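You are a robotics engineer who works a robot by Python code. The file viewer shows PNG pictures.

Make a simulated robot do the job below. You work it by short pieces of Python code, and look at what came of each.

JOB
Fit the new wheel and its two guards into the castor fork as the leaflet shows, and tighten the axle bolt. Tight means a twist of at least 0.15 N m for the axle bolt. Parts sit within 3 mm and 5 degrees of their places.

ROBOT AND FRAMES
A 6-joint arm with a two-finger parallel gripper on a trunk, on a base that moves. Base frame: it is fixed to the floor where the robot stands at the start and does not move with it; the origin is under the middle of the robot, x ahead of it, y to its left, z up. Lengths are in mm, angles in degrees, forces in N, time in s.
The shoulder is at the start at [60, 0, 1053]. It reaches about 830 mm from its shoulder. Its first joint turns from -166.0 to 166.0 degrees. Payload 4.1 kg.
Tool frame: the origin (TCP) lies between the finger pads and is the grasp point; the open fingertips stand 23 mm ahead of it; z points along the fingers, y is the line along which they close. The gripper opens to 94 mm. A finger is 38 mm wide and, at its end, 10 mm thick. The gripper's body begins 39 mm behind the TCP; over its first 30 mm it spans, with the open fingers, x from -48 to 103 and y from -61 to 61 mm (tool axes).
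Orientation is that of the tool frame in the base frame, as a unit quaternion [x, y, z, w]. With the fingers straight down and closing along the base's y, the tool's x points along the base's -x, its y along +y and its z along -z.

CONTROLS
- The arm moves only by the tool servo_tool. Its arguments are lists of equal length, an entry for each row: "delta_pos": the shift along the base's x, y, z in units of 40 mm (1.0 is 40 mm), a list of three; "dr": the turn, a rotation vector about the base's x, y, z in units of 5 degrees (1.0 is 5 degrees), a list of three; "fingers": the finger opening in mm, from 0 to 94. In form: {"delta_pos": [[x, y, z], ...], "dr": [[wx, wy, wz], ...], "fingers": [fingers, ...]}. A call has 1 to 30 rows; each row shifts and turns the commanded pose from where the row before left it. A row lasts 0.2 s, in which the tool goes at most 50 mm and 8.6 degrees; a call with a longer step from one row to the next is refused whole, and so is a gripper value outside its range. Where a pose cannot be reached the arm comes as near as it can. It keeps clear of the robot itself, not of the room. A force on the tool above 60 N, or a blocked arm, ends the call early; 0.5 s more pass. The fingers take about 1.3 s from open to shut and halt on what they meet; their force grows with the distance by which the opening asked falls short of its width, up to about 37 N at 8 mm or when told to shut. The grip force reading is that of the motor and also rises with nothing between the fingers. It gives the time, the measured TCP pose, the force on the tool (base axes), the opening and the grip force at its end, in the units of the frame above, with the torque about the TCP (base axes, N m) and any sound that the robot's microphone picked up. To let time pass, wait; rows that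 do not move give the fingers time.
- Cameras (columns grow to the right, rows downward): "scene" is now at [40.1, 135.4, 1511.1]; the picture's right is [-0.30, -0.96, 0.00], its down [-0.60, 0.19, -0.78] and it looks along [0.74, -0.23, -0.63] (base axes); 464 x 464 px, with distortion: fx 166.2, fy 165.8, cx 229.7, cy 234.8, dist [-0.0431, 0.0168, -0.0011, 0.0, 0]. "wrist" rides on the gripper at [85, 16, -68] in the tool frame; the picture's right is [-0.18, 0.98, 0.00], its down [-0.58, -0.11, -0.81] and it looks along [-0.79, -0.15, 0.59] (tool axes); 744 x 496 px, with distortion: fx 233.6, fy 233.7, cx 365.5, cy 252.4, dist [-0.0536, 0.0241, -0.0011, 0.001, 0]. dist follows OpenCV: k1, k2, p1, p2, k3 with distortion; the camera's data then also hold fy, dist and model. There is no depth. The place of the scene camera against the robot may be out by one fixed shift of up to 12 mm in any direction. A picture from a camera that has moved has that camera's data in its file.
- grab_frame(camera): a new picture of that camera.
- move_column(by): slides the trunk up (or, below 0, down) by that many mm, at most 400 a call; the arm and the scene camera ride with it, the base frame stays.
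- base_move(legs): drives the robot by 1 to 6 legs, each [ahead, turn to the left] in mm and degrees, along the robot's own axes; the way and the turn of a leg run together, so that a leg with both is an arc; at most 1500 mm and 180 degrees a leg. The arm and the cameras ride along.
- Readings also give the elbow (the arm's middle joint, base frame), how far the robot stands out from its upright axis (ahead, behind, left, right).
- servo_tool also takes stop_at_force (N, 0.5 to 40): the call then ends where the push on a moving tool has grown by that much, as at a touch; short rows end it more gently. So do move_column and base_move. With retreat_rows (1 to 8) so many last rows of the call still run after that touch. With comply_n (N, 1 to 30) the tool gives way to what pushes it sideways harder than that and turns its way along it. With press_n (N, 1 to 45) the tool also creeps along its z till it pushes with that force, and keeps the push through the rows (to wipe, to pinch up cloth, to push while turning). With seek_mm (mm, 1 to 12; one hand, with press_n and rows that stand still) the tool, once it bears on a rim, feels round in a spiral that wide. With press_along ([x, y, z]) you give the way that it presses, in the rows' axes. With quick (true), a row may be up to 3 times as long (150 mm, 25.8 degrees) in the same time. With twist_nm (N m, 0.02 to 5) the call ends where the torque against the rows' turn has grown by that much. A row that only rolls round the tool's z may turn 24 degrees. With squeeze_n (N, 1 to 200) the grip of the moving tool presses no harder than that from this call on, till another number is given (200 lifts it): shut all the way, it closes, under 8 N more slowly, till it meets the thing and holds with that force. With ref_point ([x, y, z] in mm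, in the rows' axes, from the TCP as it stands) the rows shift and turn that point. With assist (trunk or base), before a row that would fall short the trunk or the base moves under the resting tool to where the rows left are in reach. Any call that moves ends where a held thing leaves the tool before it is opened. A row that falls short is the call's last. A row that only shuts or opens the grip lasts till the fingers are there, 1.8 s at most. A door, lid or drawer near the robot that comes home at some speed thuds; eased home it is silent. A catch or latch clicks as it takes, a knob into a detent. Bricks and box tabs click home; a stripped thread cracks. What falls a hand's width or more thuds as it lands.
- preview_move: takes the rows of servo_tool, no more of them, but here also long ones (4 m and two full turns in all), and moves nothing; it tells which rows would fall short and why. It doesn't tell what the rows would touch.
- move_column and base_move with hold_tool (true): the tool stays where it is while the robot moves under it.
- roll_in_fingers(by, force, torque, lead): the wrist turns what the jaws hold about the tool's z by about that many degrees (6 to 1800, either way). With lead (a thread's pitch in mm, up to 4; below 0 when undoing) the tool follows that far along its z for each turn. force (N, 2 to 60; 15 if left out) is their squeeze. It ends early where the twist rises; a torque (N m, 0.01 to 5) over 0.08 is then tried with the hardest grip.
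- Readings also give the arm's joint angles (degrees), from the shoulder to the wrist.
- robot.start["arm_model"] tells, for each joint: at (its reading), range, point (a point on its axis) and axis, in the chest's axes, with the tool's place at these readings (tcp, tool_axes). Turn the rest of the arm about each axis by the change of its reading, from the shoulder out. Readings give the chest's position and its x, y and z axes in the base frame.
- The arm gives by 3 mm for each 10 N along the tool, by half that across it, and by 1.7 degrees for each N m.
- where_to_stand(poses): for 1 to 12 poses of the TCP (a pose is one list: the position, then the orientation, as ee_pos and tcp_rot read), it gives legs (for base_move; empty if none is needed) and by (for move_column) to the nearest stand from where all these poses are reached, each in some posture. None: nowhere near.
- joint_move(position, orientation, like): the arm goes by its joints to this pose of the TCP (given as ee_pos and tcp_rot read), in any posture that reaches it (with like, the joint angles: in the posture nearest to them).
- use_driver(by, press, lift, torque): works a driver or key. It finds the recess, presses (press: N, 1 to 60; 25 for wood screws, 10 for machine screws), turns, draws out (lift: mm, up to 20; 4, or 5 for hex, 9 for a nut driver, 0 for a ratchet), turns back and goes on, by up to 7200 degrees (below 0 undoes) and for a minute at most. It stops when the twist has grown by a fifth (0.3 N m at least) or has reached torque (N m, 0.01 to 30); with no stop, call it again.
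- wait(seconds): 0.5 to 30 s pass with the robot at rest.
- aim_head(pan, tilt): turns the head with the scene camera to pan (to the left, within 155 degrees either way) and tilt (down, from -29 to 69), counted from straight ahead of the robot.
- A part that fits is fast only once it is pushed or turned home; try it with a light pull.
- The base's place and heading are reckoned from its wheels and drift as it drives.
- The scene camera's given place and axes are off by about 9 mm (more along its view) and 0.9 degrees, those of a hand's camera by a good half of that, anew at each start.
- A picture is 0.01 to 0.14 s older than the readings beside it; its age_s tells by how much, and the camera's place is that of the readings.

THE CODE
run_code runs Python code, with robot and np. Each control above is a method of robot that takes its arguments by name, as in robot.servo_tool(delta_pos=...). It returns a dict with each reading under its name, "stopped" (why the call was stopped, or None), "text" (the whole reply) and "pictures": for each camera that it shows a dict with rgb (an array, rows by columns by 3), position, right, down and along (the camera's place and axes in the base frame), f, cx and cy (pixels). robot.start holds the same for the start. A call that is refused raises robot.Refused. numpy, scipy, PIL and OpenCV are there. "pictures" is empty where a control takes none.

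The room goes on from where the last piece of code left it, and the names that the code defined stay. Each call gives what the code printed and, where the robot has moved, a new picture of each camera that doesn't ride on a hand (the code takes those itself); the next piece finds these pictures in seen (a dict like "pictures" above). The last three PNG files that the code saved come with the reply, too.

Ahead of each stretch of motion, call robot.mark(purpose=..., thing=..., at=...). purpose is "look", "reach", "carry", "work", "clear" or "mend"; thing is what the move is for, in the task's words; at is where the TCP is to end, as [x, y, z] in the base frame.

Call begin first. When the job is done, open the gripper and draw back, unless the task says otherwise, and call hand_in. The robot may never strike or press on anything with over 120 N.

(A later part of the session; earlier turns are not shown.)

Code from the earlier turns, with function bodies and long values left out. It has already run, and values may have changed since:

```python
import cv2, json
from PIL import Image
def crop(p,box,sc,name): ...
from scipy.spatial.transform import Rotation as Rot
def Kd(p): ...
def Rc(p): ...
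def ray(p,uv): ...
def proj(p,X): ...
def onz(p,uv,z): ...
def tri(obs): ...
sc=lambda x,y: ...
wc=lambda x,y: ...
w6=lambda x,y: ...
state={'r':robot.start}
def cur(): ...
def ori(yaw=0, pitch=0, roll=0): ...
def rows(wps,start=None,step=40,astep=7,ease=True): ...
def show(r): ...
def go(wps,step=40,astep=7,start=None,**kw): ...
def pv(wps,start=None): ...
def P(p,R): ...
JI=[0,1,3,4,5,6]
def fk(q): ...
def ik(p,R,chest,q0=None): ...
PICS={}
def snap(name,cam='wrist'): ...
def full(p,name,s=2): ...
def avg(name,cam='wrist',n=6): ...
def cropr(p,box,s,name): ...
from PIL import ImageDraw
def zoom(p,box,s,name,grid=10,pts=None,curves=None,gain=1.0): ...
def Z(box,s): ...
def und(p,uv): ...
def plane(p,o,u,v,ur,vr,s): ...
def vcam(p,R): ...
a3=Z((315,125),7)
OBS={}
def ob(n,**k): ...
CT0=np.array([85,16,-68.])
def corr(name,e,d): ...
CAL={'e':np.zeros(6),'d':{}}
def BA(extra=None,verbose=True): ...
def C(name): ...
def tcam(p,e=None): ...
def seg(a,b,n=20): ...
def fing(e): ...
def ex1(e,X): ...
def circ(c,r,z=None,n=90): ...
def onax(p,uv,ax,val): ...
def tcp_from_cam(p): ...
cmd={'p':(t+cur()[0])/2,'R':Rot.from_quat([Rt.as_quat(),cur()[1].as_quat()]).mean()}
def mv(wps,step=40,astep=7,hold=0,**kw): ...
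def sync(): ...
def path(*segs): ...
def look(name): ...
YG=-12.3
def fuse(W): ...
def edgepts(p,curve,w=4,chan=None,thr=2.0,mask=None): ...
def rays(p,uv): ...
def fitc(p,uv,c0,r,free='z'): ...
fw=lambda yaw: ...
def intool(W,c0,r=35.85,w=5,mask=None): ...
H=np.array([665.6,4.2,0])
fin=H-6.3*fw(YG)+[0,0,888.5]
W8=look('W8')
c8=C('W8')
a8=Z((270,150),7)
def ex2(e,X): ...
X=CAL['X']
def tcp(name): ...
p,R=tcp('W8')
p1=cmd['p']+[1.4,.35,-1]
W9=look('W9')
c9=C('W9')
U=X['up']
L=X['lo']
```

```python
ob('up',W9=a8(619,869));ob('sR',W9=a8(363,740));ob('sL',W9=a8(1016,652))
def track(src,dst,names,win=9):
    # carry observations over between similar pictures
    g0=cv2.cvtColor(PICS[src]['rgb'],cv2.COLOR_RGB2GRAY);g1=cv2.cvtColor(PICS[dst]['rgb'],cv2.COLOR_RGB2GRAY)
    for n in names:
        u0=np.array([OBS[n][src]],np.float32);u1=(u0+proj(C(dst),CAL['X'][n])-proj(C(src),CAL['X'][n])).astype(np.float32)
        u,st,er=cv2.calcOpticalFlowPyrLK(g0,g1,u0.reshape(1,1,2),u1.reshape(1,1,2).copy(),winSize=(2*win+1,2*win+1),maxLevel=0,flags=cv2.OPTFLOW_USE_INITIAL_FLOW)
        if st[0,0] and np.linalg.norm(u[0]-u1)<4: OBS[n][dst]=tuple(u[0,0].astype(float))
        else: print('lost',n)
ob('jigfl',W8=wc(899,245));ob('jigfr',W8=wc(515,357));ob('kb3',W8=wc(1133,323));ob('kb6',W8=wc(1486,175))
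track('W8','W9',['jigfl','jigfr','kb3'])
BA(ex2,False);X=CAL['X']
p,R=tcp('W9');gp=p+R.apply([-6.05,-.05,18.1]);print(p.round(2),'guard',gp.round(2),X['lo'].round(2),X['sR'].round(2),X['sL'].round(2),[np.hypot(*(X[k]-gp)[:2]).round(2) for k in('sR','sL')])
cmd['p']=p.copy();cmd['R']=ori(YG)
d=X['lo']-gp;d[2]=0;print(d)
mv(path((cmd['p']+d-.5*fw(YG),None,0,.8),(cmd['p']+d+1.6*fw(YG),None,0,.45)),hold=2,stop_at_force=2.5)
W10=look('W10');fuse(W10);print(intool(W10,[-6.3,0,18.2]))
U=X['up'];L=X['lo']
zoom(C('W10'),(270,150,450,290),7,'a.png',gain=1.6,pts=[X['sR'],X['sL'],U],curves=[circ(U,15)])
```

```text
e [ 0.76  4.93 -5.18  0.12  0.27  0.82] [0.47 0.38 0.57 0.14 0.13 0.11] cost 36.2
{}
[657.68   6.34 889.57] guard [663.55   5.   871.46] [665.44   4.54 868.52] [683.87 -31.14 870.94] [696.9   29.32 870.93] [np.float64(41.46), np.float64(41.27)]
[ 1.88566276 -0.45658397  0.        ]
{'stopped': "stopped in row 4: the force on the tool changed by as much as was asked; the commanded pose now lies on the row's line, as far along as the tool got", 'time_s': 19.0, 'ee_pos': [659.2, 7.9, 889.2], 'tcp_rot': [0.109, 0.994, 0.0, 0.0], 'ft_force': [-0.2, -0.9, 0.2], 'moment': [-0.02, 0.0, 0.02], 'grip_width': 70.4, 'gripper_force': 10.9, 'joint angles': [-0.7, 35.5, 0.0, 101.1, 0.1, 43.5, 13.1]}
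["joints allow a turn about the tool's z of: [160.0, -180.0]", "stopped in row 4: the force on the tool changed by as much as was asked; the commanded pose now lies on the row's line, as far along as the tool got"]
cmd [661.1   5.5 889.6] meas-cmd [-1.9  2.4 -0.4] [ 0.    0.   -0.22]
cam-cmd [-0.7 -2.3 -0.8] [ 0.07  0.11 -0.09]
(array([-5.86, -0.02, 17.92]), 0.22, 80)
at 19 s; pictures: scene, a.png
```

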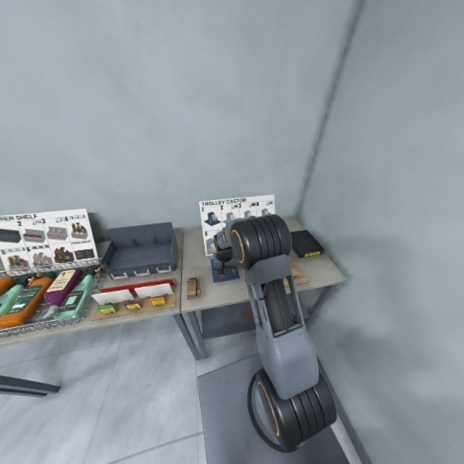

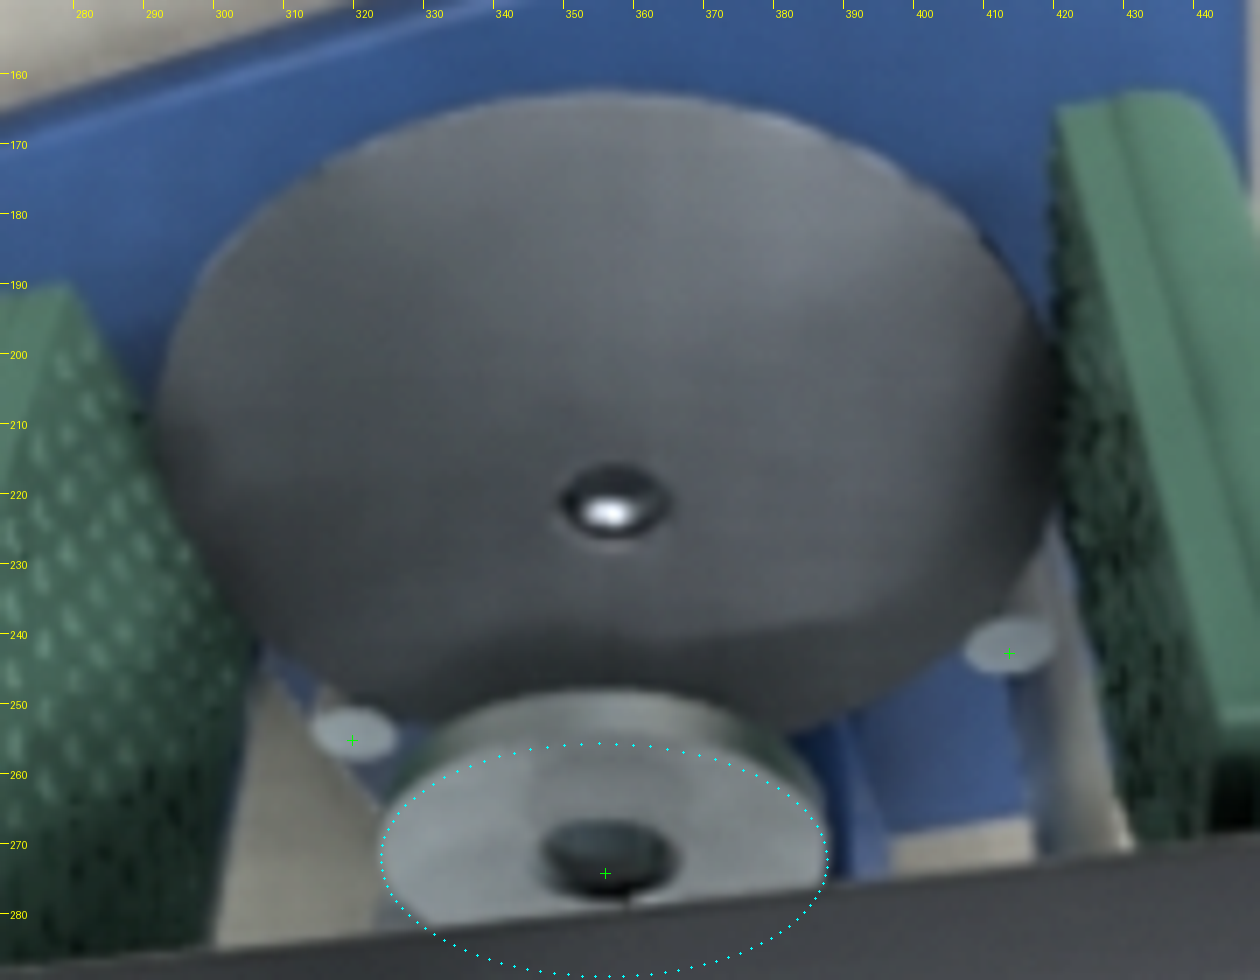

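```python
ob('up',W10=a8(610,860));ob('sR',W10=a8(354,733));ob('sL',W10=a8(1008,645))
track('W9','W10',['jigfl','jigfr','kb3'])
BA(ex2,False);X=CAL['X']
p,R=tcp('W10');gt=intool(W10,[-6.3,0,18.2])[0];gp=p+R.apply(gt);print(p.round(2),'guard',gp.round(2),X['lo'].round(2),X['sR'].round(2),X['sL'].round(2),[np.hypot(*(X[k]-gp)[:2]).round(2) for k in('sR','sL')])
def top(p,c,half,s,name,gain=1.5,circles=()):
    im=plane(p,np.array(c,float),np.array([0,-1.,0]),np.array([1.,0,0]),(-half,half),(-half,half),s)
    im=Image.fromarray(np.clip(im*gain,0,255).astype(np.uint8));d=ImageDraw.Draw(im)
    for q,r in circles:
        for P_ in circ([q[0],q[1],0],r,n=int(20+r*2)):
            x=(half-(P_[1]-c[1]))*s;y=(half-(P_[0]-c[0]))*s;d.ellipse([x-1,y-1,x+1,y+1],fill='cyan')
    im.save(name)
top(C('W10'),[X['lo'][0],X['lo'][1],X['sR'][2]],46,12,'a.png',gain=1.7,circles=[(X['lo'],36),(X['lo'],4.5),(X['sR'],4),(X['sL'],4)])
```

```text
e [ 0.75  4.93 -5.19  0.13  0.27  0.8 ] [0.47 0.38 0.57 0.14 0.12 0.1 ] cost 37.6
{}
[658.94   6.56 889.38] guard [664.64   5.26 871.45] [665.48   4.61 868.36] [683.79 -31.09 870.84] [696.76  29.31 870.83] [np.float64(41.08), np.float64(40.12)]
at 19 s; pictures: a.png
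```

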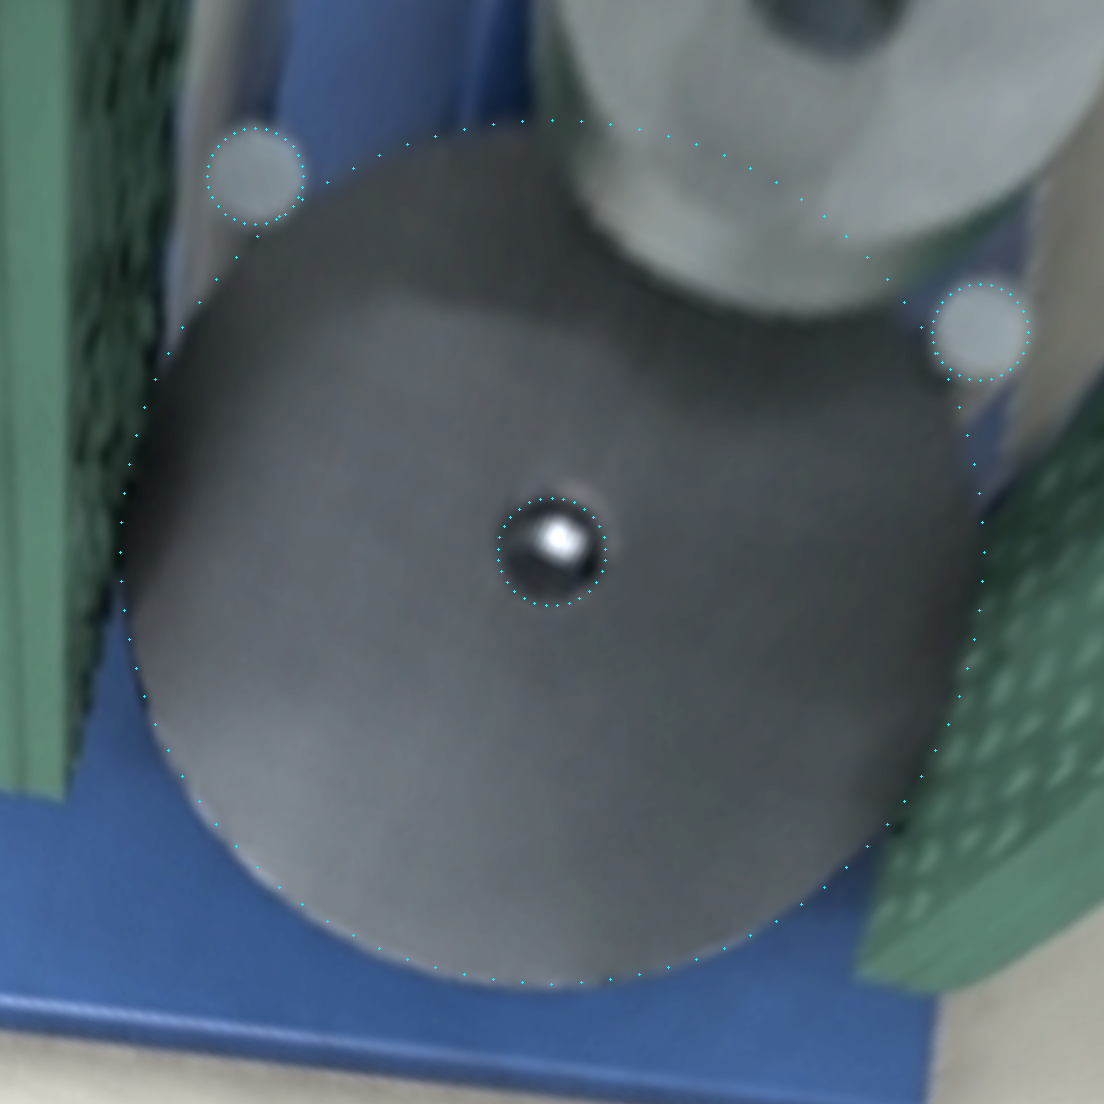

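```python
cmd['p']=p.copy();cmd['R']=ori(YG)
mv(path((cmd['p']+[.65,-.7,0],None,0,.5)),hold=2)
robot.mark(purpose='clear',thing='first guard',at=[600,15,930])
mv([(cmd['p'],None,82)])
mv(path((cmd['p']-8*fw(YG)+[0,0,10],None,82,13),([625,10,935],None,82,25)))
W11=look('W11');fuse(W11)
c=C('W11');G=[X['lo'][0],X['lo'][1],871]
print(fitc(c,edgepts(c,circ(G,36),w=4),G,35.85,'z'))
zoom(c,(270,120,450,290),6,'a.png',gain=1.6,pts=[X['sR'],X['sL'],X['up'],X['pinR'],X['pinL']],curves=[circ(G,36)])
for k,uvs in(('W4',[(300,158),(650,15)]),('W7',[(100,310),(500,140),(800,25)])):
    for uv in uvs: print(onz(C(k),wc(*uv),819.5).round(1))
YW=-6.5
RW=ori(YW,90,90);print(RW.as_matrix().round(2));RW2=ori(YW,90,-90);print(RW2.as_matrix().round(2))
```

```text
{'stopped': None, 'time_s': 20.0, 'ee_pos': [658.8, 7.6, 889.3], 'tcp_rot': [0.109, 0.994, 0.001, -0.001], 'ft_force': [-2.3, 2.8, 0.6], 'moment': [0.06, 0.02, -0.03], 'grip_width': 70.4, 'gripper_force': 10.6, 'joint angles': [-0.5, 35.5, 0.0, 101.1, 0.2, 43.6, 13.0]}
['mean force: [-2.32, 3.06, 0.12]', "joints allow a turn about the tool's z of: [160.0, -180.0]"]
cmd [659.6   5.9 889.4] meas-cmd [-0.8  1.7 -0.1] [ 0.13  0.1  -0.22]
{'stopped': None, 'time_s': 21.0, 'ee_pos': [660.4, 4.5, 890.1], 'tcp_rot': [0.109, 0.994, 0.001, -0.001], 'ft_force': [0.1, -0.3, 0.1], 'moment': [-0.02, -0.02, 0.03], 'grip_width': 82.4, 'gripper_force': 0.1, 'joint angles': [-0.4, 35.6, 0.0, 101.0, 0.2, 43.6, 12.9]}
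['mean force: [-1.13, 0.81, 0.26]', "joints allow a turn about the tool's z of: [160.0, -180.0]"]
cmd [659.6   5.9 889.4] meas-cmd [ 0.8 -1.4  0.7] [ 0.13  0.1  -0.22]
{'stopped': None, 'time_s': 22.1, 'ee_pos': [625.1, 9.7, 933.6], 'tcp_rot': [0.109, 0.994, 0.001, -0.001], 'ft_force': [0.9, 0.9, -0.1], 'moment': [0.01, -0.01, 0.0], 'grip_width': 82.4, 'gripper_force': 0.0, 'joint angles': [-1.0, 25.5, 0.0, 108.6, 0.2, 46.0, 13.5]}
["joints allow a turn about the tool's z of: [160.0, -180.0]"]
cmd [625.  10. 935.] meas-cmd [ 0.1 -0.3 -1.4] [ 0.13  0.1  -0.22]
cam-cmd [-0.9 -1.4 -1.6] [ 0.19  0.2  -0.24]
(array([664.57,   4.74, 870.49]), 0.17, 82)
[ 483.7 -402.2  819.5]
[ 499.2 -291.7  819.5]
[ 512.  -179.   819.5]
[529.8 -13.2 819.5]
[541.6  68.1 819.5]
[[ 0.11  0.    0.99]
 [ 0.99  0.   -0.11]
 [-0.    1.   -0.  ]]
[[-0.11 -0.    0.99]
 [-0.99  0.   -0.11]
 [-0.   -1.   -0.  ]]
at 22 s; pictures: scene, a.png
```

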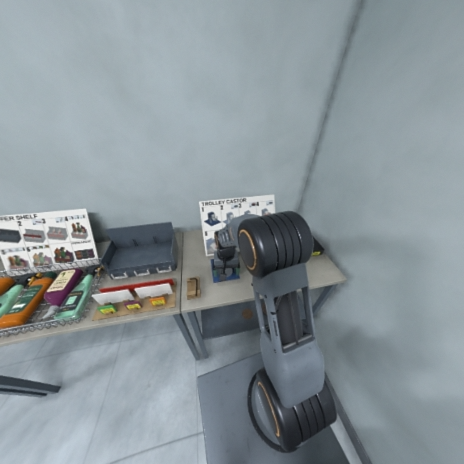

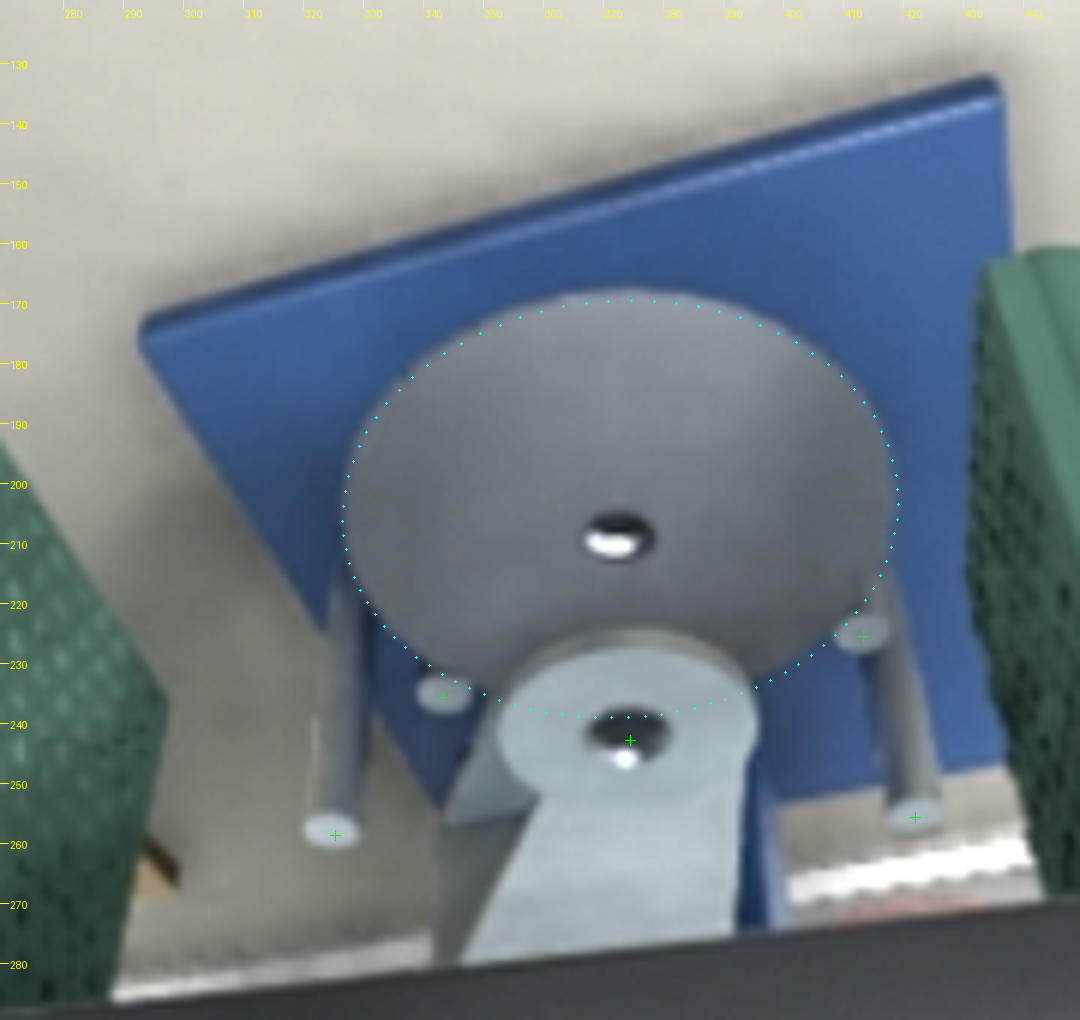

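```python
a11=Z((270,120),6)
ob('up',W11=a11(628,735));ob('sR',W11=a11(444,694));ob('sL',W11=a11(863,633));ob('pinR',W11=a11(332,830));ob('pinL',W11=a11(914,815));ob('jigfl',W11=a11(1002,100));ob('jigfr',W11=a11(138,346));ob('gA',W11=a11(618,536),W10=a8(614,504))
BA(ex2,False);X=CAL['X']
for k in('up','lo','gA','sR','sL','pinR','pinL','wheel'):print(k,X[k].round(1),np.hypot(*(X[k]-X['lo'])[:2]).round(2))
c=C('W11');print(fitc(c,edgepts(c,circ(G,36),w=4),G,35.85,'z'))
CH=np.array(state['r']['chest position']);print(CH)
wc0=np.array([X['wheel'][0],X['wheel'][1],861])
qq=np.array([45,50,135,-45,-90,90.])
for dz in(0,60,100):
  print(dz)
  for nm,pp in(('pre',wc0-90*fw(YW)),('grasp',wc0-56.5*fw(YW)),('lift',wc0-56.5*fw(YW)+[0,0,25]),('prefork',np.array([665.5,4.6,885])-130*fw(YW)),('fork',np.array([665.5,4.6,885])-56.5*fw(YW))):
    print(nm,pp.round(),ik(pp,RW,CH+[0,0,dz],qq))
print(robot.where_to_stand(poses=[P(wc0-90*fw(YW),RW),P(wc0-56*fw(YW),RW),P(np.array([665.5,4.6,885])-130*fw(YW),RW),P(np.array([665.5,4.6,885])-56*fw(YW),RW)])['text'])
pv([([590,0,930],ori(0,25,10),60),([560,0,910],ori(0,70,60),40),([530,-60,890],RW,34),(wc0-90*fw(YW),RW,34),(wc0-56*fw(YW),RW,34)])
```

```text
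e [ 0.76  4.93 -5.2   0.13  0.27  0.79] [0.46 0.37 0.57 0.14 0.12 0.1 ] cost 40.1
{}
up [665.4   4.6 904.4] 0.03
lo [665.4   4.6 868.3] 0.0
gA [665.9   4.5 870.5] 0.47
sR [683.8 -31.1 870.7] 40.14
sL [696.8  29.3 870.7] 39.91
pinR [682.  -46.9 892.2] 54.07
pinL [712.9  29.8 892.2] 53.77
wheel [ 599.8 -188.2  874. ] 203.62
(array([664.58,   4.9 , 871.24]), 0.19, 83)
[1.3100e+02 3.0000e-01 1.0524e+03]
0
pre [ 510. -178.  861.] (array([  48.,   57.,  141.,  -43., -103.,   78.]), 0.0)
grasp [ 544. -182.  861.] (array([  43.,   56.,  137.,  -37., -100.,   82.]), 0.0)
lift [ 544. -182.  886.] (array([ 43.,  50., 140., -36., -98.,  84.]), 0.0)
prefork [536.  19. 885.] (array([ -14.,   56.,  147.,   23., -113.,   99.]), 10.7)
fork [609.  11. 885.] (array([ -7.,  50., 139.,  14., -99.,  92.]), 0.0)
60
pre [ 510. -178.  861.] (array([  48.,   70.,  132.,  -43., -106.,   75.]), 0.0)
grasp [ 544. -182.  861.] (array([  43.,   68.,  129.,  -37., -104.,   80.]), 0.0)
lift [ 544. -182.  886.] (array([  43.,   63.,  132.,  -37., -103.,   81.]), 0.0)
prefork [536.  19. 885.] (array([ -14.,   67.,  141.,   23., -115.,  100.]), 3.4)
fork [609.  11. 885.] (array([  -7.,   63.,  131.,   14., -104.,   94.]), 0.0)
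100
pre [ 510. -178.  861.] (array([  48.,   77.,  126.,  -44., -107.,   74.]), 0.0)
grasp [ 544. -182.  861.] (array([  43.,   76.,  122.,  -37., -105.,   79.]), 0.0)
lift [ 544. -182.  886.] (array([  43.,   71.,  126.,  -37., -104.,   79.]), 0.0)
prefork [536.  19. 885.] (array([ -14.,   74.,  135.,   24., -115.,  101.]), 7.1)
fork [609.  11. 885.] (array([  -7.,   71.,  125.,   14., -106.,   94.]), 0.0)
legs: [[-75.0, 0.0]]
by: 0.0
would fall short: row 2, 3, 4, 5 (row 2: the arm can't take that pose from this posture; short by 32.0 mm and 59.0 degrees; another posture of the arm reaches the last pose; with assist the robot looks for a place from which the rows are in reach)
at 22 s; pictures: scene
```

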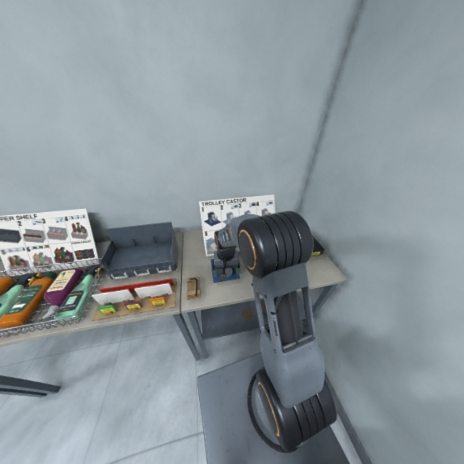

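```python
Hh=np.array([665.4,4.6,885.5])
for yf in(10,20):
    RF=ori(yf,90,90)
    ps=[(wc0-90*fw(YW),RW),(wc0-56*fw(YW),RW),(wc0-56*fw(YW)+[0,0,25],RW),(Hh-56.5*fw(yf)-70*fw(25),RF),(Hh-56.5*fw(yf)-25*fw(-10),RF),(Hh-56.5*fw(yf),RF)]
    print(robot.where_to_stand(poses=[P(*q) for q in ps])['text'])
    for pp,RR in ps: print(pp.round(),ik(pp,RR,CH,qq))
q0=np.array(state['r']['joint angles'])[JI]
tgt=wc0-92*fw(YW)+[0,0,6]
q1=ik(tgt,RW,CH,qq)[0];print(q0,q1)
BODY=np.array([[x,y,z] for x in(-19,19) for y in(-55,55) for z in(23,)]+[[x,y,z] for x in(-28,28) for y in(-55,55) for z in(-39,)]+[[x,y,-75] for x in(-48,48) for y in(-48,48)]+[[105,y,z] for y in(-5,40) for z in(-50,-95)])
for t in np.linspace(0,1,11):
    a_,B=fk(q0+(q1-q0)*t);pts=a_+CH+B.apply(BODY);i=pts[:,2].argmin();print(round(t,1),(a_+CH).round(),B.apply([0,0,1]).round(2),'low',pts[i].round())
```

```text
legs: []
by: 0.0
[ 510. -178.  861.] (array([  48.,   57.,  141.,  -43., -103.,   78.]), 0.0)
[ 544. -182.  861.] (array([  42.,   56.,  137.,  -37., -100.,   82.]), 0.0)
[ 544. -182.  886.] (array([ 42.,  50., 140., -36., -98.,  84.]), 0.0)
[546. -35. 886.] (array([  20.,   52.,  147.,  -31., -106.,   80.]), 0.1)
[585.  -1. 886.] (array([   8.,   51.,  143.,  -19., -103.,   86.]), 0.0)
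[610.  -5. 886.] (array([  8.,  50., 139., -19., -98.,  87.]), 0.0)
legs: []
by: 0.0
[ 510. -178.  861.] (array([  48.,   57.,  141.,  -43., -103.,   78.]), 0.0)
[ 544. -182.  861.] (array([  42.,   56.,  137.,  -37., -100.,   82.]), 0.0)
[ 544. -182.  886.] (array([ 42.,  50., 140., -36., -98.,  84.]), 0.0)
[549. -44. 886.] (array([ 29.,  51., 143., -50., -99.,  79.]), 0.0)
[588. -10. 886.] (array([ 17.,  50., 140., -38., -98.,  84.]), 0.0)
[612. -15. 886.] (array([ 17.,  50., 135., -37., -95.,  87.]), 0.0)
[ -1.   25.5 108.6   0.2  46.   13.5] [  48.   55.  142.  -43. -103.   78.]
0.0 [625.   8. 933.] [-0.  0. -1.] low [631. -50. 910.]
0.1 [639. -37. 898.] [ 0.15 -0.05 -0.99] low [606. -83. 872.]
0.2 [646. -78. 870.] [ 0.29 -0.09 -0.95] low [ 612. -120.  839.]
0.3 [ 646. -112.  847.] [ 0.42 -0.11 -0.9 ] low [ 613. -150.  810.]
0.4 [ 640. -138.  830.] [ 0.55 -0.11 -0.83] low [ 609. -172.  787.]
0.5 [ 628. -156.  819.] [ 0.66 -0.1  -0.74] low [ 603. -185.  769.]
0.6 [ 612. -168.  815.] [ 0.77 -0.08 -0.63] low [ 594. -189.  759.]
0.7 [ 592. -173.  818.] [ 0.86 -0.06 -0.5 ] low [ 583. -186.  758.]
0.8 [ 569. -175.  829.] [ 0.94 -0.05 -0.35] low [ 570. -179.  766.]
0.9 [ 541. -176.  847.] [ 0.98 -0.06 -0.18] low [ 554. -169.  786.]
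1.0 [ 509. -177.  870.] [ 0.99 -0.11  0.01] low [ 474. -146.  815.]
at 22 s; pictures: scene
```

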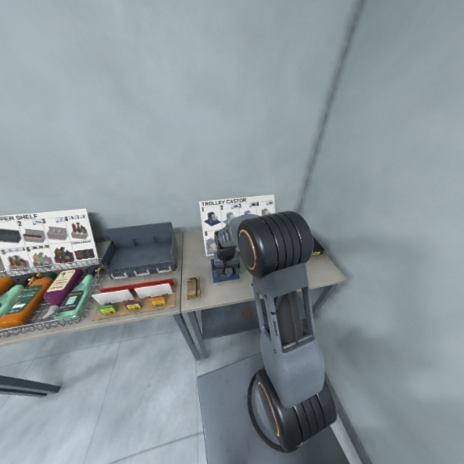

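```python
from scipy.interpolate import PchipInterpolator
SH=CH+[60,0,0]
az=lambda p:np.degrees(np.arctan2(p[1]-SH[1],p[0]-SH[0]))
def torows(ps):
    p,R=cmd['p'],cmd['R'];o=dict(delta_pos=[],dr=[],fingers=[])
    for q,Q,f in ps:
        q=np.array(q,float);o['delta_pos'].append(((q-p)/40).tolist());o['dr'].append((np.degrees((Q*R.inv()).as_rotvec())/5).tolist());o['fingers'].append(float(f));p,R=q,Q
    print('max step',max(np.linalg.norm(o['delta_pos'],axis=1))*40,max(np.linalg.norm(o['dr'],axis=1))*5,len(ps));return o
def simq(ps,every=2):
    q=np.array(state['r']['joint angles'])[JI]
    for i,(p,R,f) in enumerate(ps):
        q,e=ik(p,R,np.array(state['r']['chest position']),q);pts=np.array(p)+R.apply(BODY);j=pts[:,2].argmin()
        if i%every==0 or i==len(ps)-1: print(i,np.round(p),q,e,'low',pts[j].round())
p,R=tcp('W11');cmd['p']=p.copy();cmd['R']=R
tgt=wc0-86*fw(YW)+[0,0,2]
kn=np.array([[*cmd['p'],0,az(cmd['p'])+12.5,0],[605,-45,952,28,35,0],[568,-110,950,58,62,0],[525,-165,912,83,84,13],[*tgt,90,90,YW-az(tgt)]])
sp=PchipInterpolator([0,.26,.54,.82,1],kn)
PS=[(v[:3],ori(az(v[:3])+v[5],v[3],v[4]),34) for v in sp(np.linspace(0,1,23)[1:])]
A=torows(PS);simq(PS);print(robot.preview_move(**A)['text'])
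```

```text
max step 14.682075825155572 7.752954417809851 22
0 [622.   0. 939.] [  0.  22. 113.   0.  40.  17.] 0.0 low [590. -47. 913.]
2 [616. -18. 947.] [  3.  17. 120.   0.  28.  24.] 0.0 low [581. -59. 915.]
4 [608. -38. 952.] [  5.  13. 128.  -0.  15.  32.] 0.0 low [573. -71. 912.]
6 [599. -58. 952.] [  8.  10. 135.  -1.   1.  41.] 0.0 low [566. -83. 905.]
8 [587. -80. 951.] [ 11.   9. 142.   0. -15.  49.] 0.0 low [560. -96. 897.]
10 [ 574. -101.  951.] [ 15.  11. 147.   0. -31.  58.] 1.8 low [ 556. -110.  891.]
12 [ 560. -121.  948.] [ 19.  15. 147.  -2. -42.  67.] 21.2 low [ 553. -124.  885.]
14 [ 544. -142.  937.] [ 28.  27. 147. -14. -66.  77.] 32.5 low [ 549. -139.  874.]
16 [ 530. -159.  921.] [ 36.  39. 147. -24. -88.  79.] 23.6 low [ 545. -152.  861.]
18 [ 522. -169.  903.] [ 41.  45. 147. -30. -96.  80.] 6.9 low [ 542. -158.  845.]
20 [ 516. -176.  877.] [  45.   52.  144.  -37. -101.   80.] 0.0 low [ 540. -162.  822.]
21 [ 514. -178.  863.] [  47.   56.  141.  -42. -103.   79.] 0.0 low [ 535. -200.  808.]
would fall short: row 12, 13, 14, 15, 16, 17, 18, 19 (row 12: joint 3 at its end (1 is at the shoulder); short by 11.0 mm and 6.0 degrees; another posture of the arm reaches the last pose; with assist the robot looks for a place from which the rows are in reach)
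at 22 s; pictures: scene
```

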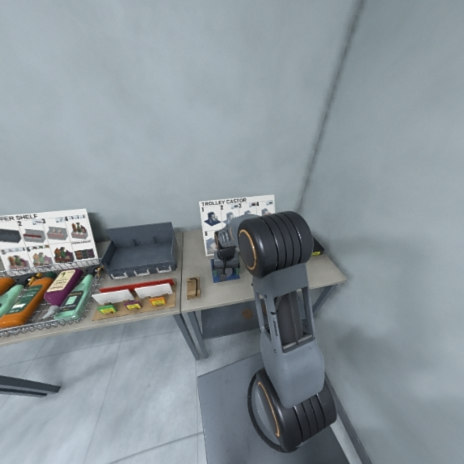

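```python
BODY=np.array([[x,y,23] for x in(-19,19) for y in(-31,31)]+[[x,y,-39] for x in(-28,28) for y in(-46,46)]+[[48*np.cos(t),48*np.sin(t),-72] for t in np.arange(12)*np.pi/6]+[[105,y,z] for y in(-5,40) for z in(-50,-95)])
kn=np.array([[*cmd['p'],0,az(cmd['p'])+12.5,0],[618,-65,948,30,35,0],[590,-150,938,60,62,0],[528,-190,900,82,84,14],[*tgt,90,90,YW-az(tgt)]])
sp=PchipInterpolator([0,.26,.53,.82,1],kn)
PS=[(v[:3],ori(az(v[:3])+v[5],v[3],v[4]),34) for v in sp(np.linspace(0,1,23)[1:])]
A=torows(PS);simq(PS,1);print(robot.preview_move(**A)['text'])
def clear(ps):
    out=[]
    for p,R,f in ps:
        B=np.r_[BODY,[[0,y,z] for y in(-31,31) for z in(23,0,-20)]];pts=np.array(p)+R.apply(B)
        dw=np.hypot(np.maximum(np.hypot(pts[:,0]-wc0[0],pts[:,1]-wc0[1])-50,0),np.maximum(pts[:,2]-874,0)).min()
        ed=(pts[:,:2]-[511,-179])@fw(YW)[:2];dt=np.hypot(np.maximum(-ed,0),np.maximum(pts[:,2]-820,0)).min()
        out.append((round(dw),round(dt)))
    return out
print(clear(PS))
```

```text
max step 16.78464923231656 8.46722188549239 22
0 [624.  -3. 938.] [  0.  23. 112.   0.  40.  17.] 0.0 low [599. -27. 913.]
1 [624. -16. 942.] [  2.  20. 116.   0.  33.  21.] 0.0 low [599. -37. 914.]
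2 [622. -29. 945.] [  4.  18. 120.   0.  27.  24.] 0.0 low [599. -48. 914.]
3 [621. -42. 947.] [  6.  16. 123.   0.  20.  28.] 0.0 low [598. -58. 914.]
4 [619. -55. 948.] [  7.  15. 126.  -0.  13.  32.] 0.0 low [598. -69. 913.]
5 [617. -69. 948.] [  9.  14. 130.  -0.   5.  36.] 0.0 low [599. -80. 911.]
6 [615. -84. 947.] [ 11.  13. 133.   0.  -3.  40.] 0.0 low [599. -92. 908.]
7 [ 611. -100.  946.] [ 13.  13. 135.   0. -11.  45.] 0.0 low [ 598. -106.  905.]
8 [ 606. -116.  944.] [ 16.  14. 138.   0. -20.  50.] 0.0 low [ 597. -119.  902.]
9 [ 600. -131.  942.] [ 18.  16. 140.   0. -29.  55.] 0.0 low [ 596. -132.  899.]
10 [ 594. -143.  940.] [ 20.  18. 142.   0. -37.  59.] 0.0 low [ 594. -143.  897.]
11 [ 588. -153.  937.] [ 21.  20. 144.  -0. -45.  63.] 0.0 low [ 591. -151.  894.]
12 [ 579. -162.  933.] [ 23.  22. 145.  -2. -53.  68.] 0.0 low [ 586. -159.  891.]
13 [ 568. -170.  928.] [ 26.  25. 147.  -5. -61.  72.] 0.0 low [ 579. -166.  887.]
14 [ 556. -178.  922.] [ 30.  29. 147. -10. -69.  76.] 3.7 low [ 571. -172.  882.]
15 [ 545. -184.  915.] [ 34.  34. 147. -16. -77.  78.] 5.4 low [ 503. -151.  875.]
16 [ 535. -188.  908.] [ 38.  38. 147. -21. -84.  80.] 3.8 low [ 496. -154.  866.]
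17 [ 528. -190.  900.] [ 40.  41. 147. -25. -89.  81.] 0.0 low [ 491. -156.  858.]
18 [ 523. -189.  892.] [ 43.  45. 146. -29. -94.  81.] 0.0 low [ 487. -155.  849.]
19 [ 519. -187.  883.] [ 44.  49. 144. -33. -98.  80.] 0.0 low [ 484. -154.  839.]
20 [ 516. -184.  873.] [  46.   53.  143.  -38. -101.   80.] 0.0 low [ 444. -173.  828.]
21 [ 514. -178.  863.] [  47.   56.  141.  -42. -103.   79.] 0.0 low [ 443. -170.  815.]
would fall short: row 15, 16, 17 (row 15: joint 3 at its end (1 is at the shoulder); short by 13.0 mm and 4.0 degrees; another posture of the arm reaches the last pose; with assist the robot looks for a place from which the rows are in reach)
[(112, 93), (102, 94), (91, 94), (81, 94), (72, 93), (63, 91), (53, 88), (44, 85), (34, 82), (26, 79), (23, 77), (20, 74), (17, 71), (13, 67), (8, 62), (2, 56), (0, 50), (1, 44), (4, 38), (8, 30), (12, 21), (13, 12)]
at 22 s; pictures: scene
```

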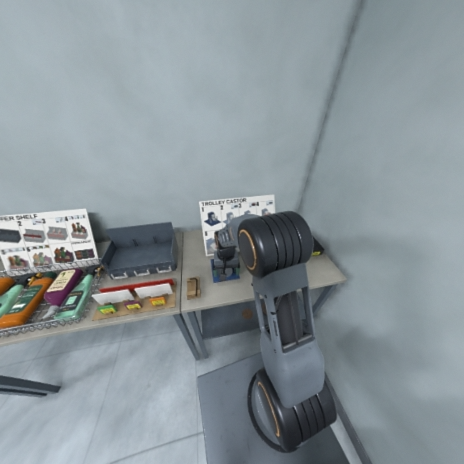

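```python
for yf in(10,15):
    RF=ori(yf,90,90)
    for pp,RR in [(Hh-56.5*fw(yf)-72*fw(20),RF),(Hh-56.5*fw(yf)-72*fw(0),RF),(Hh-56.5*fw(yf),RF),(wc0-92*fw(YW),RW)]: print(pp.round(),ik(pp,RR,CH+[0,0,55],qq))
robot.mark(purpose='reach',thing='new wheel',at=(wc0-57*fw(YW)).tolist())
r=robot.move_column(by=55);state['r']=r;show(r);CH=np.array(r['chest position']);print(CH)
cmd['p']=cmd['p']+[0,0,55]
W12=look('W12');fuse(W12)
tgt=wc0-90*fw(YW)+[0,0,2]
kn=np.array([[*cmd['p'],0,az(cmd['p'])+12.5,0],[606,-60,978,30,35,0],[565,-135,950,60,62,0],[518,-177,902,82,84,16],[*tgt,90,90,YW-az(tgt)]])
sp=PchipInterpolator([0,.26,.53,.80,1],kn)
PS=[(v[:3],ori(az(v[:3])+v[5],v[3],v[4]),34) for v in sp(np.linspace(0,1,24)[1:])]
A=torows(PS);simq(PS,2);print(robot.preview_move(**A)['text']);print(clear(PS))
full(W12,'w.png')
```

```text
[542. -30. 886.] (array([  19.,   65.,  140.,  -32., -112.,   77.]), 0.0)
[538.  -5. 886.] (array([  12.,   66.,  142.,  -25., -115.,   79.]), 0.9)
[610.  -5. 886.] (array([   8.,   62.,  132.,  -19., -103.,   86.]), 0.0)
[ 508. -178.  861.] (array([  48.,   69.,  133.,  -44., -106.,   75.]), 0.0)
[543. -35. 886.] (array([  24.,   64.,  139.,  -41., -108.,   75.]), 0.0)
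[539. -10. 886.] (array([  18.,   65.,  140.,  -35., -111.,   75.]), 0.0)
[611. -10. 886.] (array([  13.,   62.,  131.,  -28., -101.,   84.]), 0.0)
[ 508. -178.  861.] (array([  48.,   69.,  133.,  -44., -106.,   75.]), 0.0)
{'stopped': None, 'time_s': 23.3, 'ee_pos': [624.3, 9.1, 988.4], 'tcp_rot': [0.109, 0.994, 0.001, -0.001], 'ft_force': [-0.9, 1.1, -0.2], 'moment': [0.02, 0.0, -0.01], 'grip_width': 82.4, 'gripper_force': 0.1, 'joint angles': [-1.1, 25.6, 0.0, 108.5, 0.2, 46.1, 13.5]}
[1.307e+02 1.100e+00 1.108e+03]
cam-cmd [ 0.2  0.8 -0.4] [-0.12  0.1  -0.01]
max step 15.430316462486054 7.964722196461907 23
0 [623.  -2. 988.] [  0.  23. 113.   0.  39.  17.] 0.0 low [598. -26. 963.]
2 [617. -25. 985.] [  4.  19. 121.   0.  25.  24.] 0.0 low [593. -44. 955.]
4 [610. -48. 981.] [  7.  17. 128.   0.  10.  31.] 0.0 low [589. -63. 946.]
6 [601. -73. 975.] [ 10.  16. 135.  -1.  -6.  40.] 0.0 low [584. -82. 936.]
8 [588. -99. 967.] [ 14.  18. 141.  -0. -24.  48.] 0.0 low [ 578. -103.  925.]
10 [ 574. -123.  957.] [ 18.  23. 146.  -0. -43.  57.] 0.0 low [ 571. -123.  914.]
12 [ 559. -142.  945.] [ 22.  30. 147.  -1. -61.  65.] 3.8 low [ 564. -140.  902.]
14 [ 541. -160.  930.] [ 29.  40. 147. -10. -79.  72.] 4.5 low [ 554. -155.  890.]
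16 [ 525. -173.  914.] [ 38.  49. 145. -22. -92.  75.] 0.0 low [ 483. -141.  873.]
18 [ 516. -177.  897.] [ 43.  57. 142. -32. -99.  76.] 0.0 low [ 478. -145.  854.]
20 [ 512. -178.  880.] [  46.   63.  137.  -38. -103.   76.] 0.0 low [ 475. -145.  835.]
22 [ 510. -178.  863.] [  48.   68.  133.  -43. -106.   75.] 0.0 low [ 439. -170.  815.]
would fall short: row 13, 14, 15, 16 (row 13: joint 3 at its end (1 is at the shoulder); short by 13.0 mm and 6.0 degrees; another posture of the arm reaches the last pose; with assist the robot looks for a place from which the rows are in reach)
[(139, 143), (130, 139), (120, 135), (110, 131), (101, 126), (92, 121), (83, 116), (73, 111), (64, 105), (54, 99), (45, 94), (37, 88), (30, 82), (23, 76), (17, 70), (12, 63), (12, 56), (14, 49), (15, 42), (16, 35), (17, 28), (17, 20), (17, 12)]
at 23 s; pictures: scene, w.png
```

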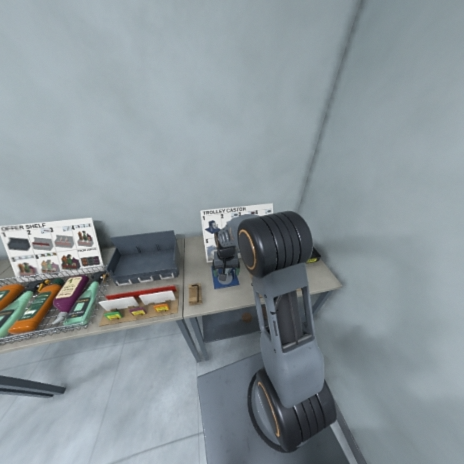

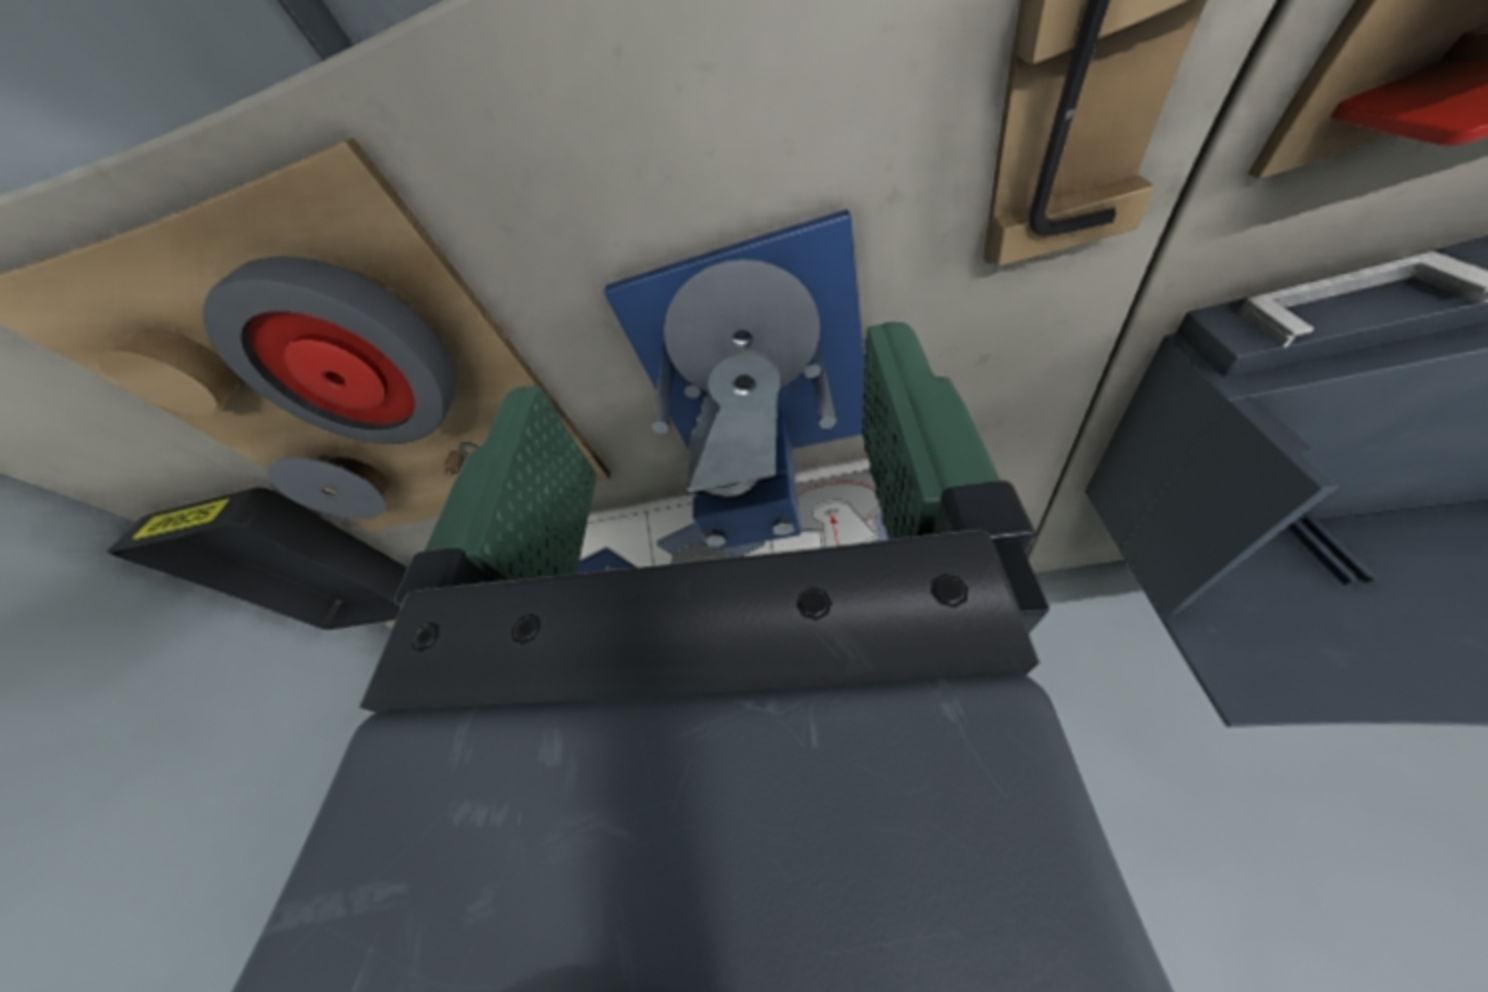

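```python
kn=np.array([[*cmd['p'],0,az(cmd['p'])+12.5,0],[598,-50,950,30,35,0],[560,-105,908,60,62,0],[522,-152,880,80,82,16],[*tgt,90,90,YW-az(tgt)]])
sp=PchipInterpolator([0,.26,.53,.79,1],kn)
PS=[(v[:3],ori(az(v[:3])+v[5],v[3],v[4]),34) for v in sp(np.linspace(0,1,24)[1:])]
A=torows(PS);simq(PS,2);print(robot.preview_move(**A)['text']);print(clear(PS))
```

```text
max step 13.039412281573695 7.650584976302297 23
0 [621.  -1. 983.] [  0.  23. 113.   0.  38.  17.] 0.0 low [596. -25. 957.]
2 [612. -21. 970.] [  3.  21. 122.   0.  22.  24.] 0.0 low [589. -41. 940.]
4 [603. -41. 957.] [  6.  20. 130.   1.   5.  31.] 0.0 low [582. -55. 922.]
6 [592. -59. 943.] [  9.  21. 137.  -0. -13.  39.] 0.0 low [576. -69. 904.]
8 [580. -78. 929.] [ 11.  25. 143.  -0. -33.  48.] 0.0 low [570. -82. 887.]
10 [568. -95. 915.] [ 14.  32. 146.  -0. -53.  57.] 0.0 low [565. -95. 872.]
12 [ 555. -112.  904.] [ 18.  40. 147.  -1. -70.  65.] 0.0 low [ 560. -109.  861.]
14 [ 540. -129.  894.] [ 25.  48. 146. -10. -85.  70.] 0.0 low [ 552. -122.  853.]
16 [ 527. -144.  885.] [ 34.  55. 144. -24. -94.  71.] 0.0 low [ 482. -117.  845.]
18 [ 519. -157.  877.] [  41.   61.  140.  -33. -100.   73.] 0.0 low [ 478. -128.  834.]
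20 [ 513. -168.  869.] [  45.   65.  136.  -39. -103.   74.] 0.0 low [ 475. -138.  825.]
22 [ 510. -178.  863.] [  48.   68.  133.  -43. -106.   75.] 0.0 low [ 439. -170.  815.]
every row is in reach
[(136, 137), (124, 129), (111, 120), (99, 111), (87, 102), (75, 93), (63, 84), (52, 76), (41, 67), (31, 59), (22, 52), (16, 46), (11, 41), (11, 37), (11, 33), (12, 29), (13, 26), (14, 24), (15, 21), (17, 19), (17, 16), (17, 14), (17, 12)]
at 23 s; pictures: scene
```

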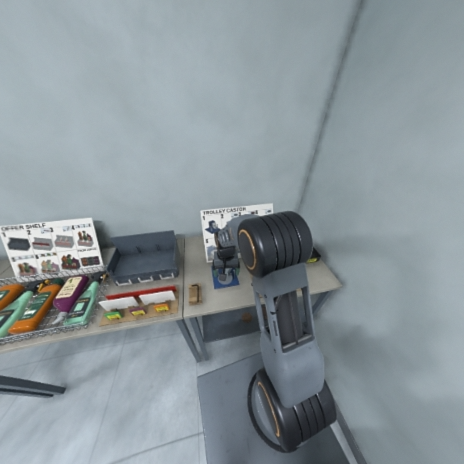

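```python
mv(A,hold=1,squeeze_n=200)
W13=look('W13');fuse(W13)
wz=X['wheel'];cv=[circ(wz,48,873),circ(wz,48,849),circ(wz,31,825.5),seg([512,-179,819.5],[499.2,-291.7,819.5]),seg([512,-179,819.5],[529.8,-13.2,819.5])]
zoom(C('W13'),(0,0,744,360),2,'w.png',grid=50,curves=cv,gain=1.3)
S13=avg('S13','scene');zoom(S13,(205,230,305,330),9,'b.png')
```

```text
{'stopped': None, 'time_s': 28.4, 'ee_pos': [510.8, -177.3, 862.9], 'tcp_rot': [0.526, 0.472, 0.471, 0.529], 'ft_force': [0.3, 0.5, 0.4], 'moment': [-0.01, 0.03, -0.01], 'grip_width': 34.0, 'gripper_force': 0.0, 'joint angles': [47.7, 68.3, 0.0, 133.2, -43.3, -105.9, 75.2]}
["joints allow a turn about the tool's z of: [90.0, -240.0]"]
cmd [ 510.4 -178.   863. ] meas-cmd [ 0.4  0.7 -0.1] [-0.24 -0.1   0.08]
cam-cmd [0.5 0.5 1.2] [-0.19  0.05  0.1 ]
at 28 s; pictures: scene, w.png, b.png
```

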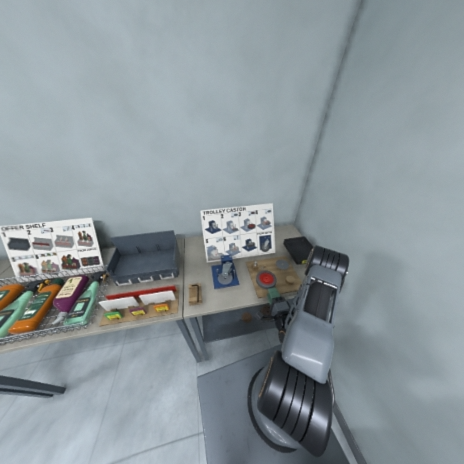

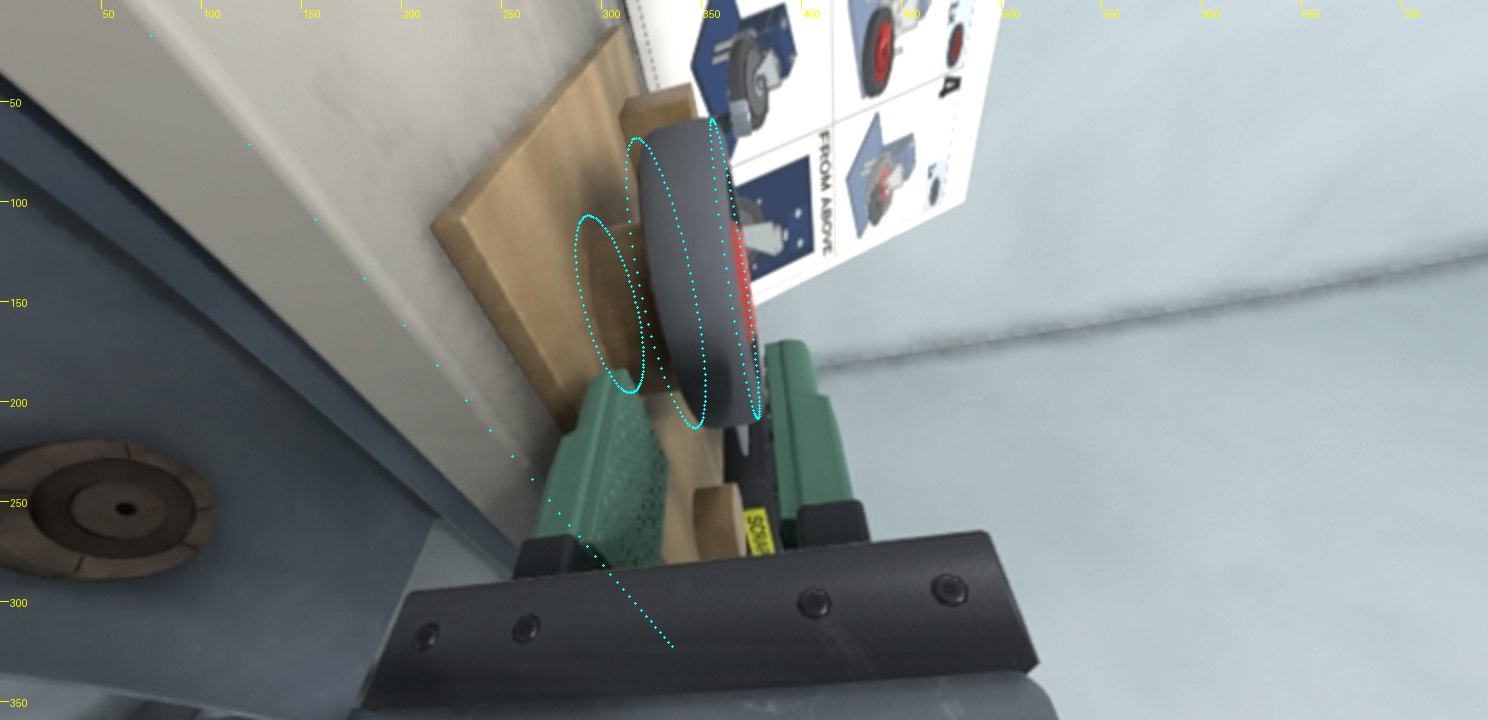

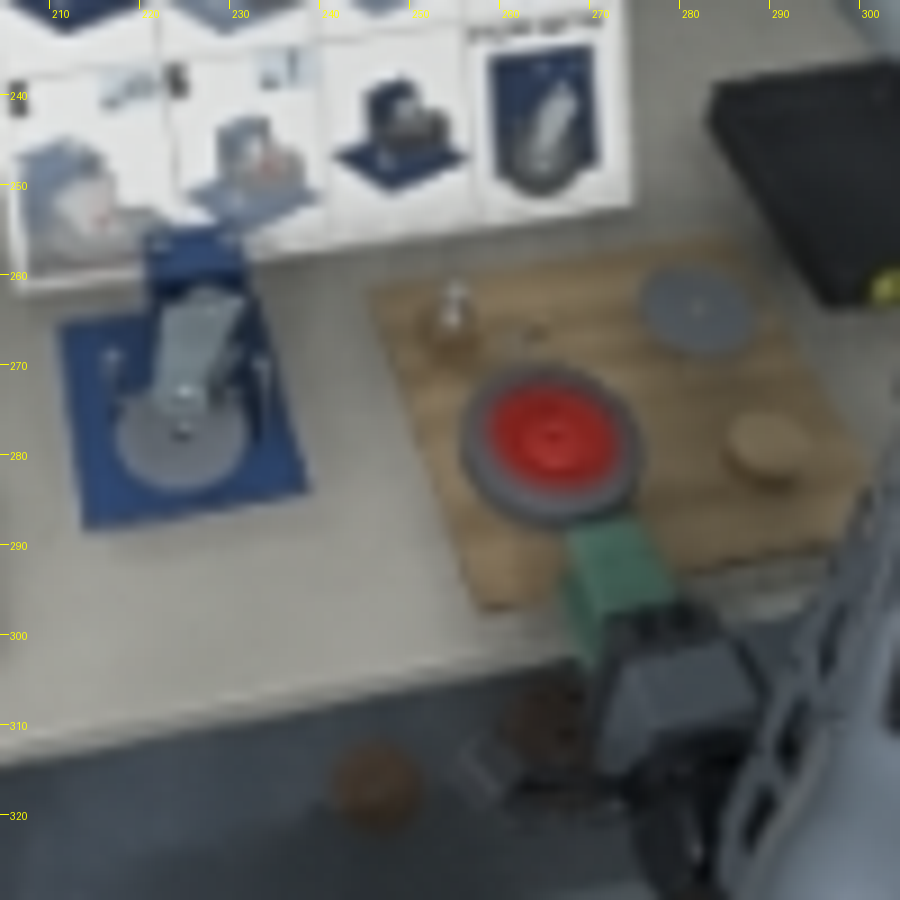

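```python
c=C('W13')
zoom(c,(270,30,420,230),6,'a.png',curves=[circ(wz,48,873),circ(wz,48,852),circ(wz,29,825.5)],pts=[X['blk1'],X['blk2'],X['wheel'],X['bolt']],gain=1.6)
zoom(c,(200,95,250,135),14,'b.png',pts=[X['bc1']],gain=1.3)
tc=tcam(W13)
cv=[seg([x,y,23],[x,y,-23]) for x in(-19,19) for y in(-17,17)]+[seg([-19,y,23],[19,y,23]) for y in(-17,17)]
zoom(tc,(250,155,445,300),6,'c.png',curves=cv,gain=1.6)
```

```text
at 28 s; pictures: a.png, b.png, c.png
```

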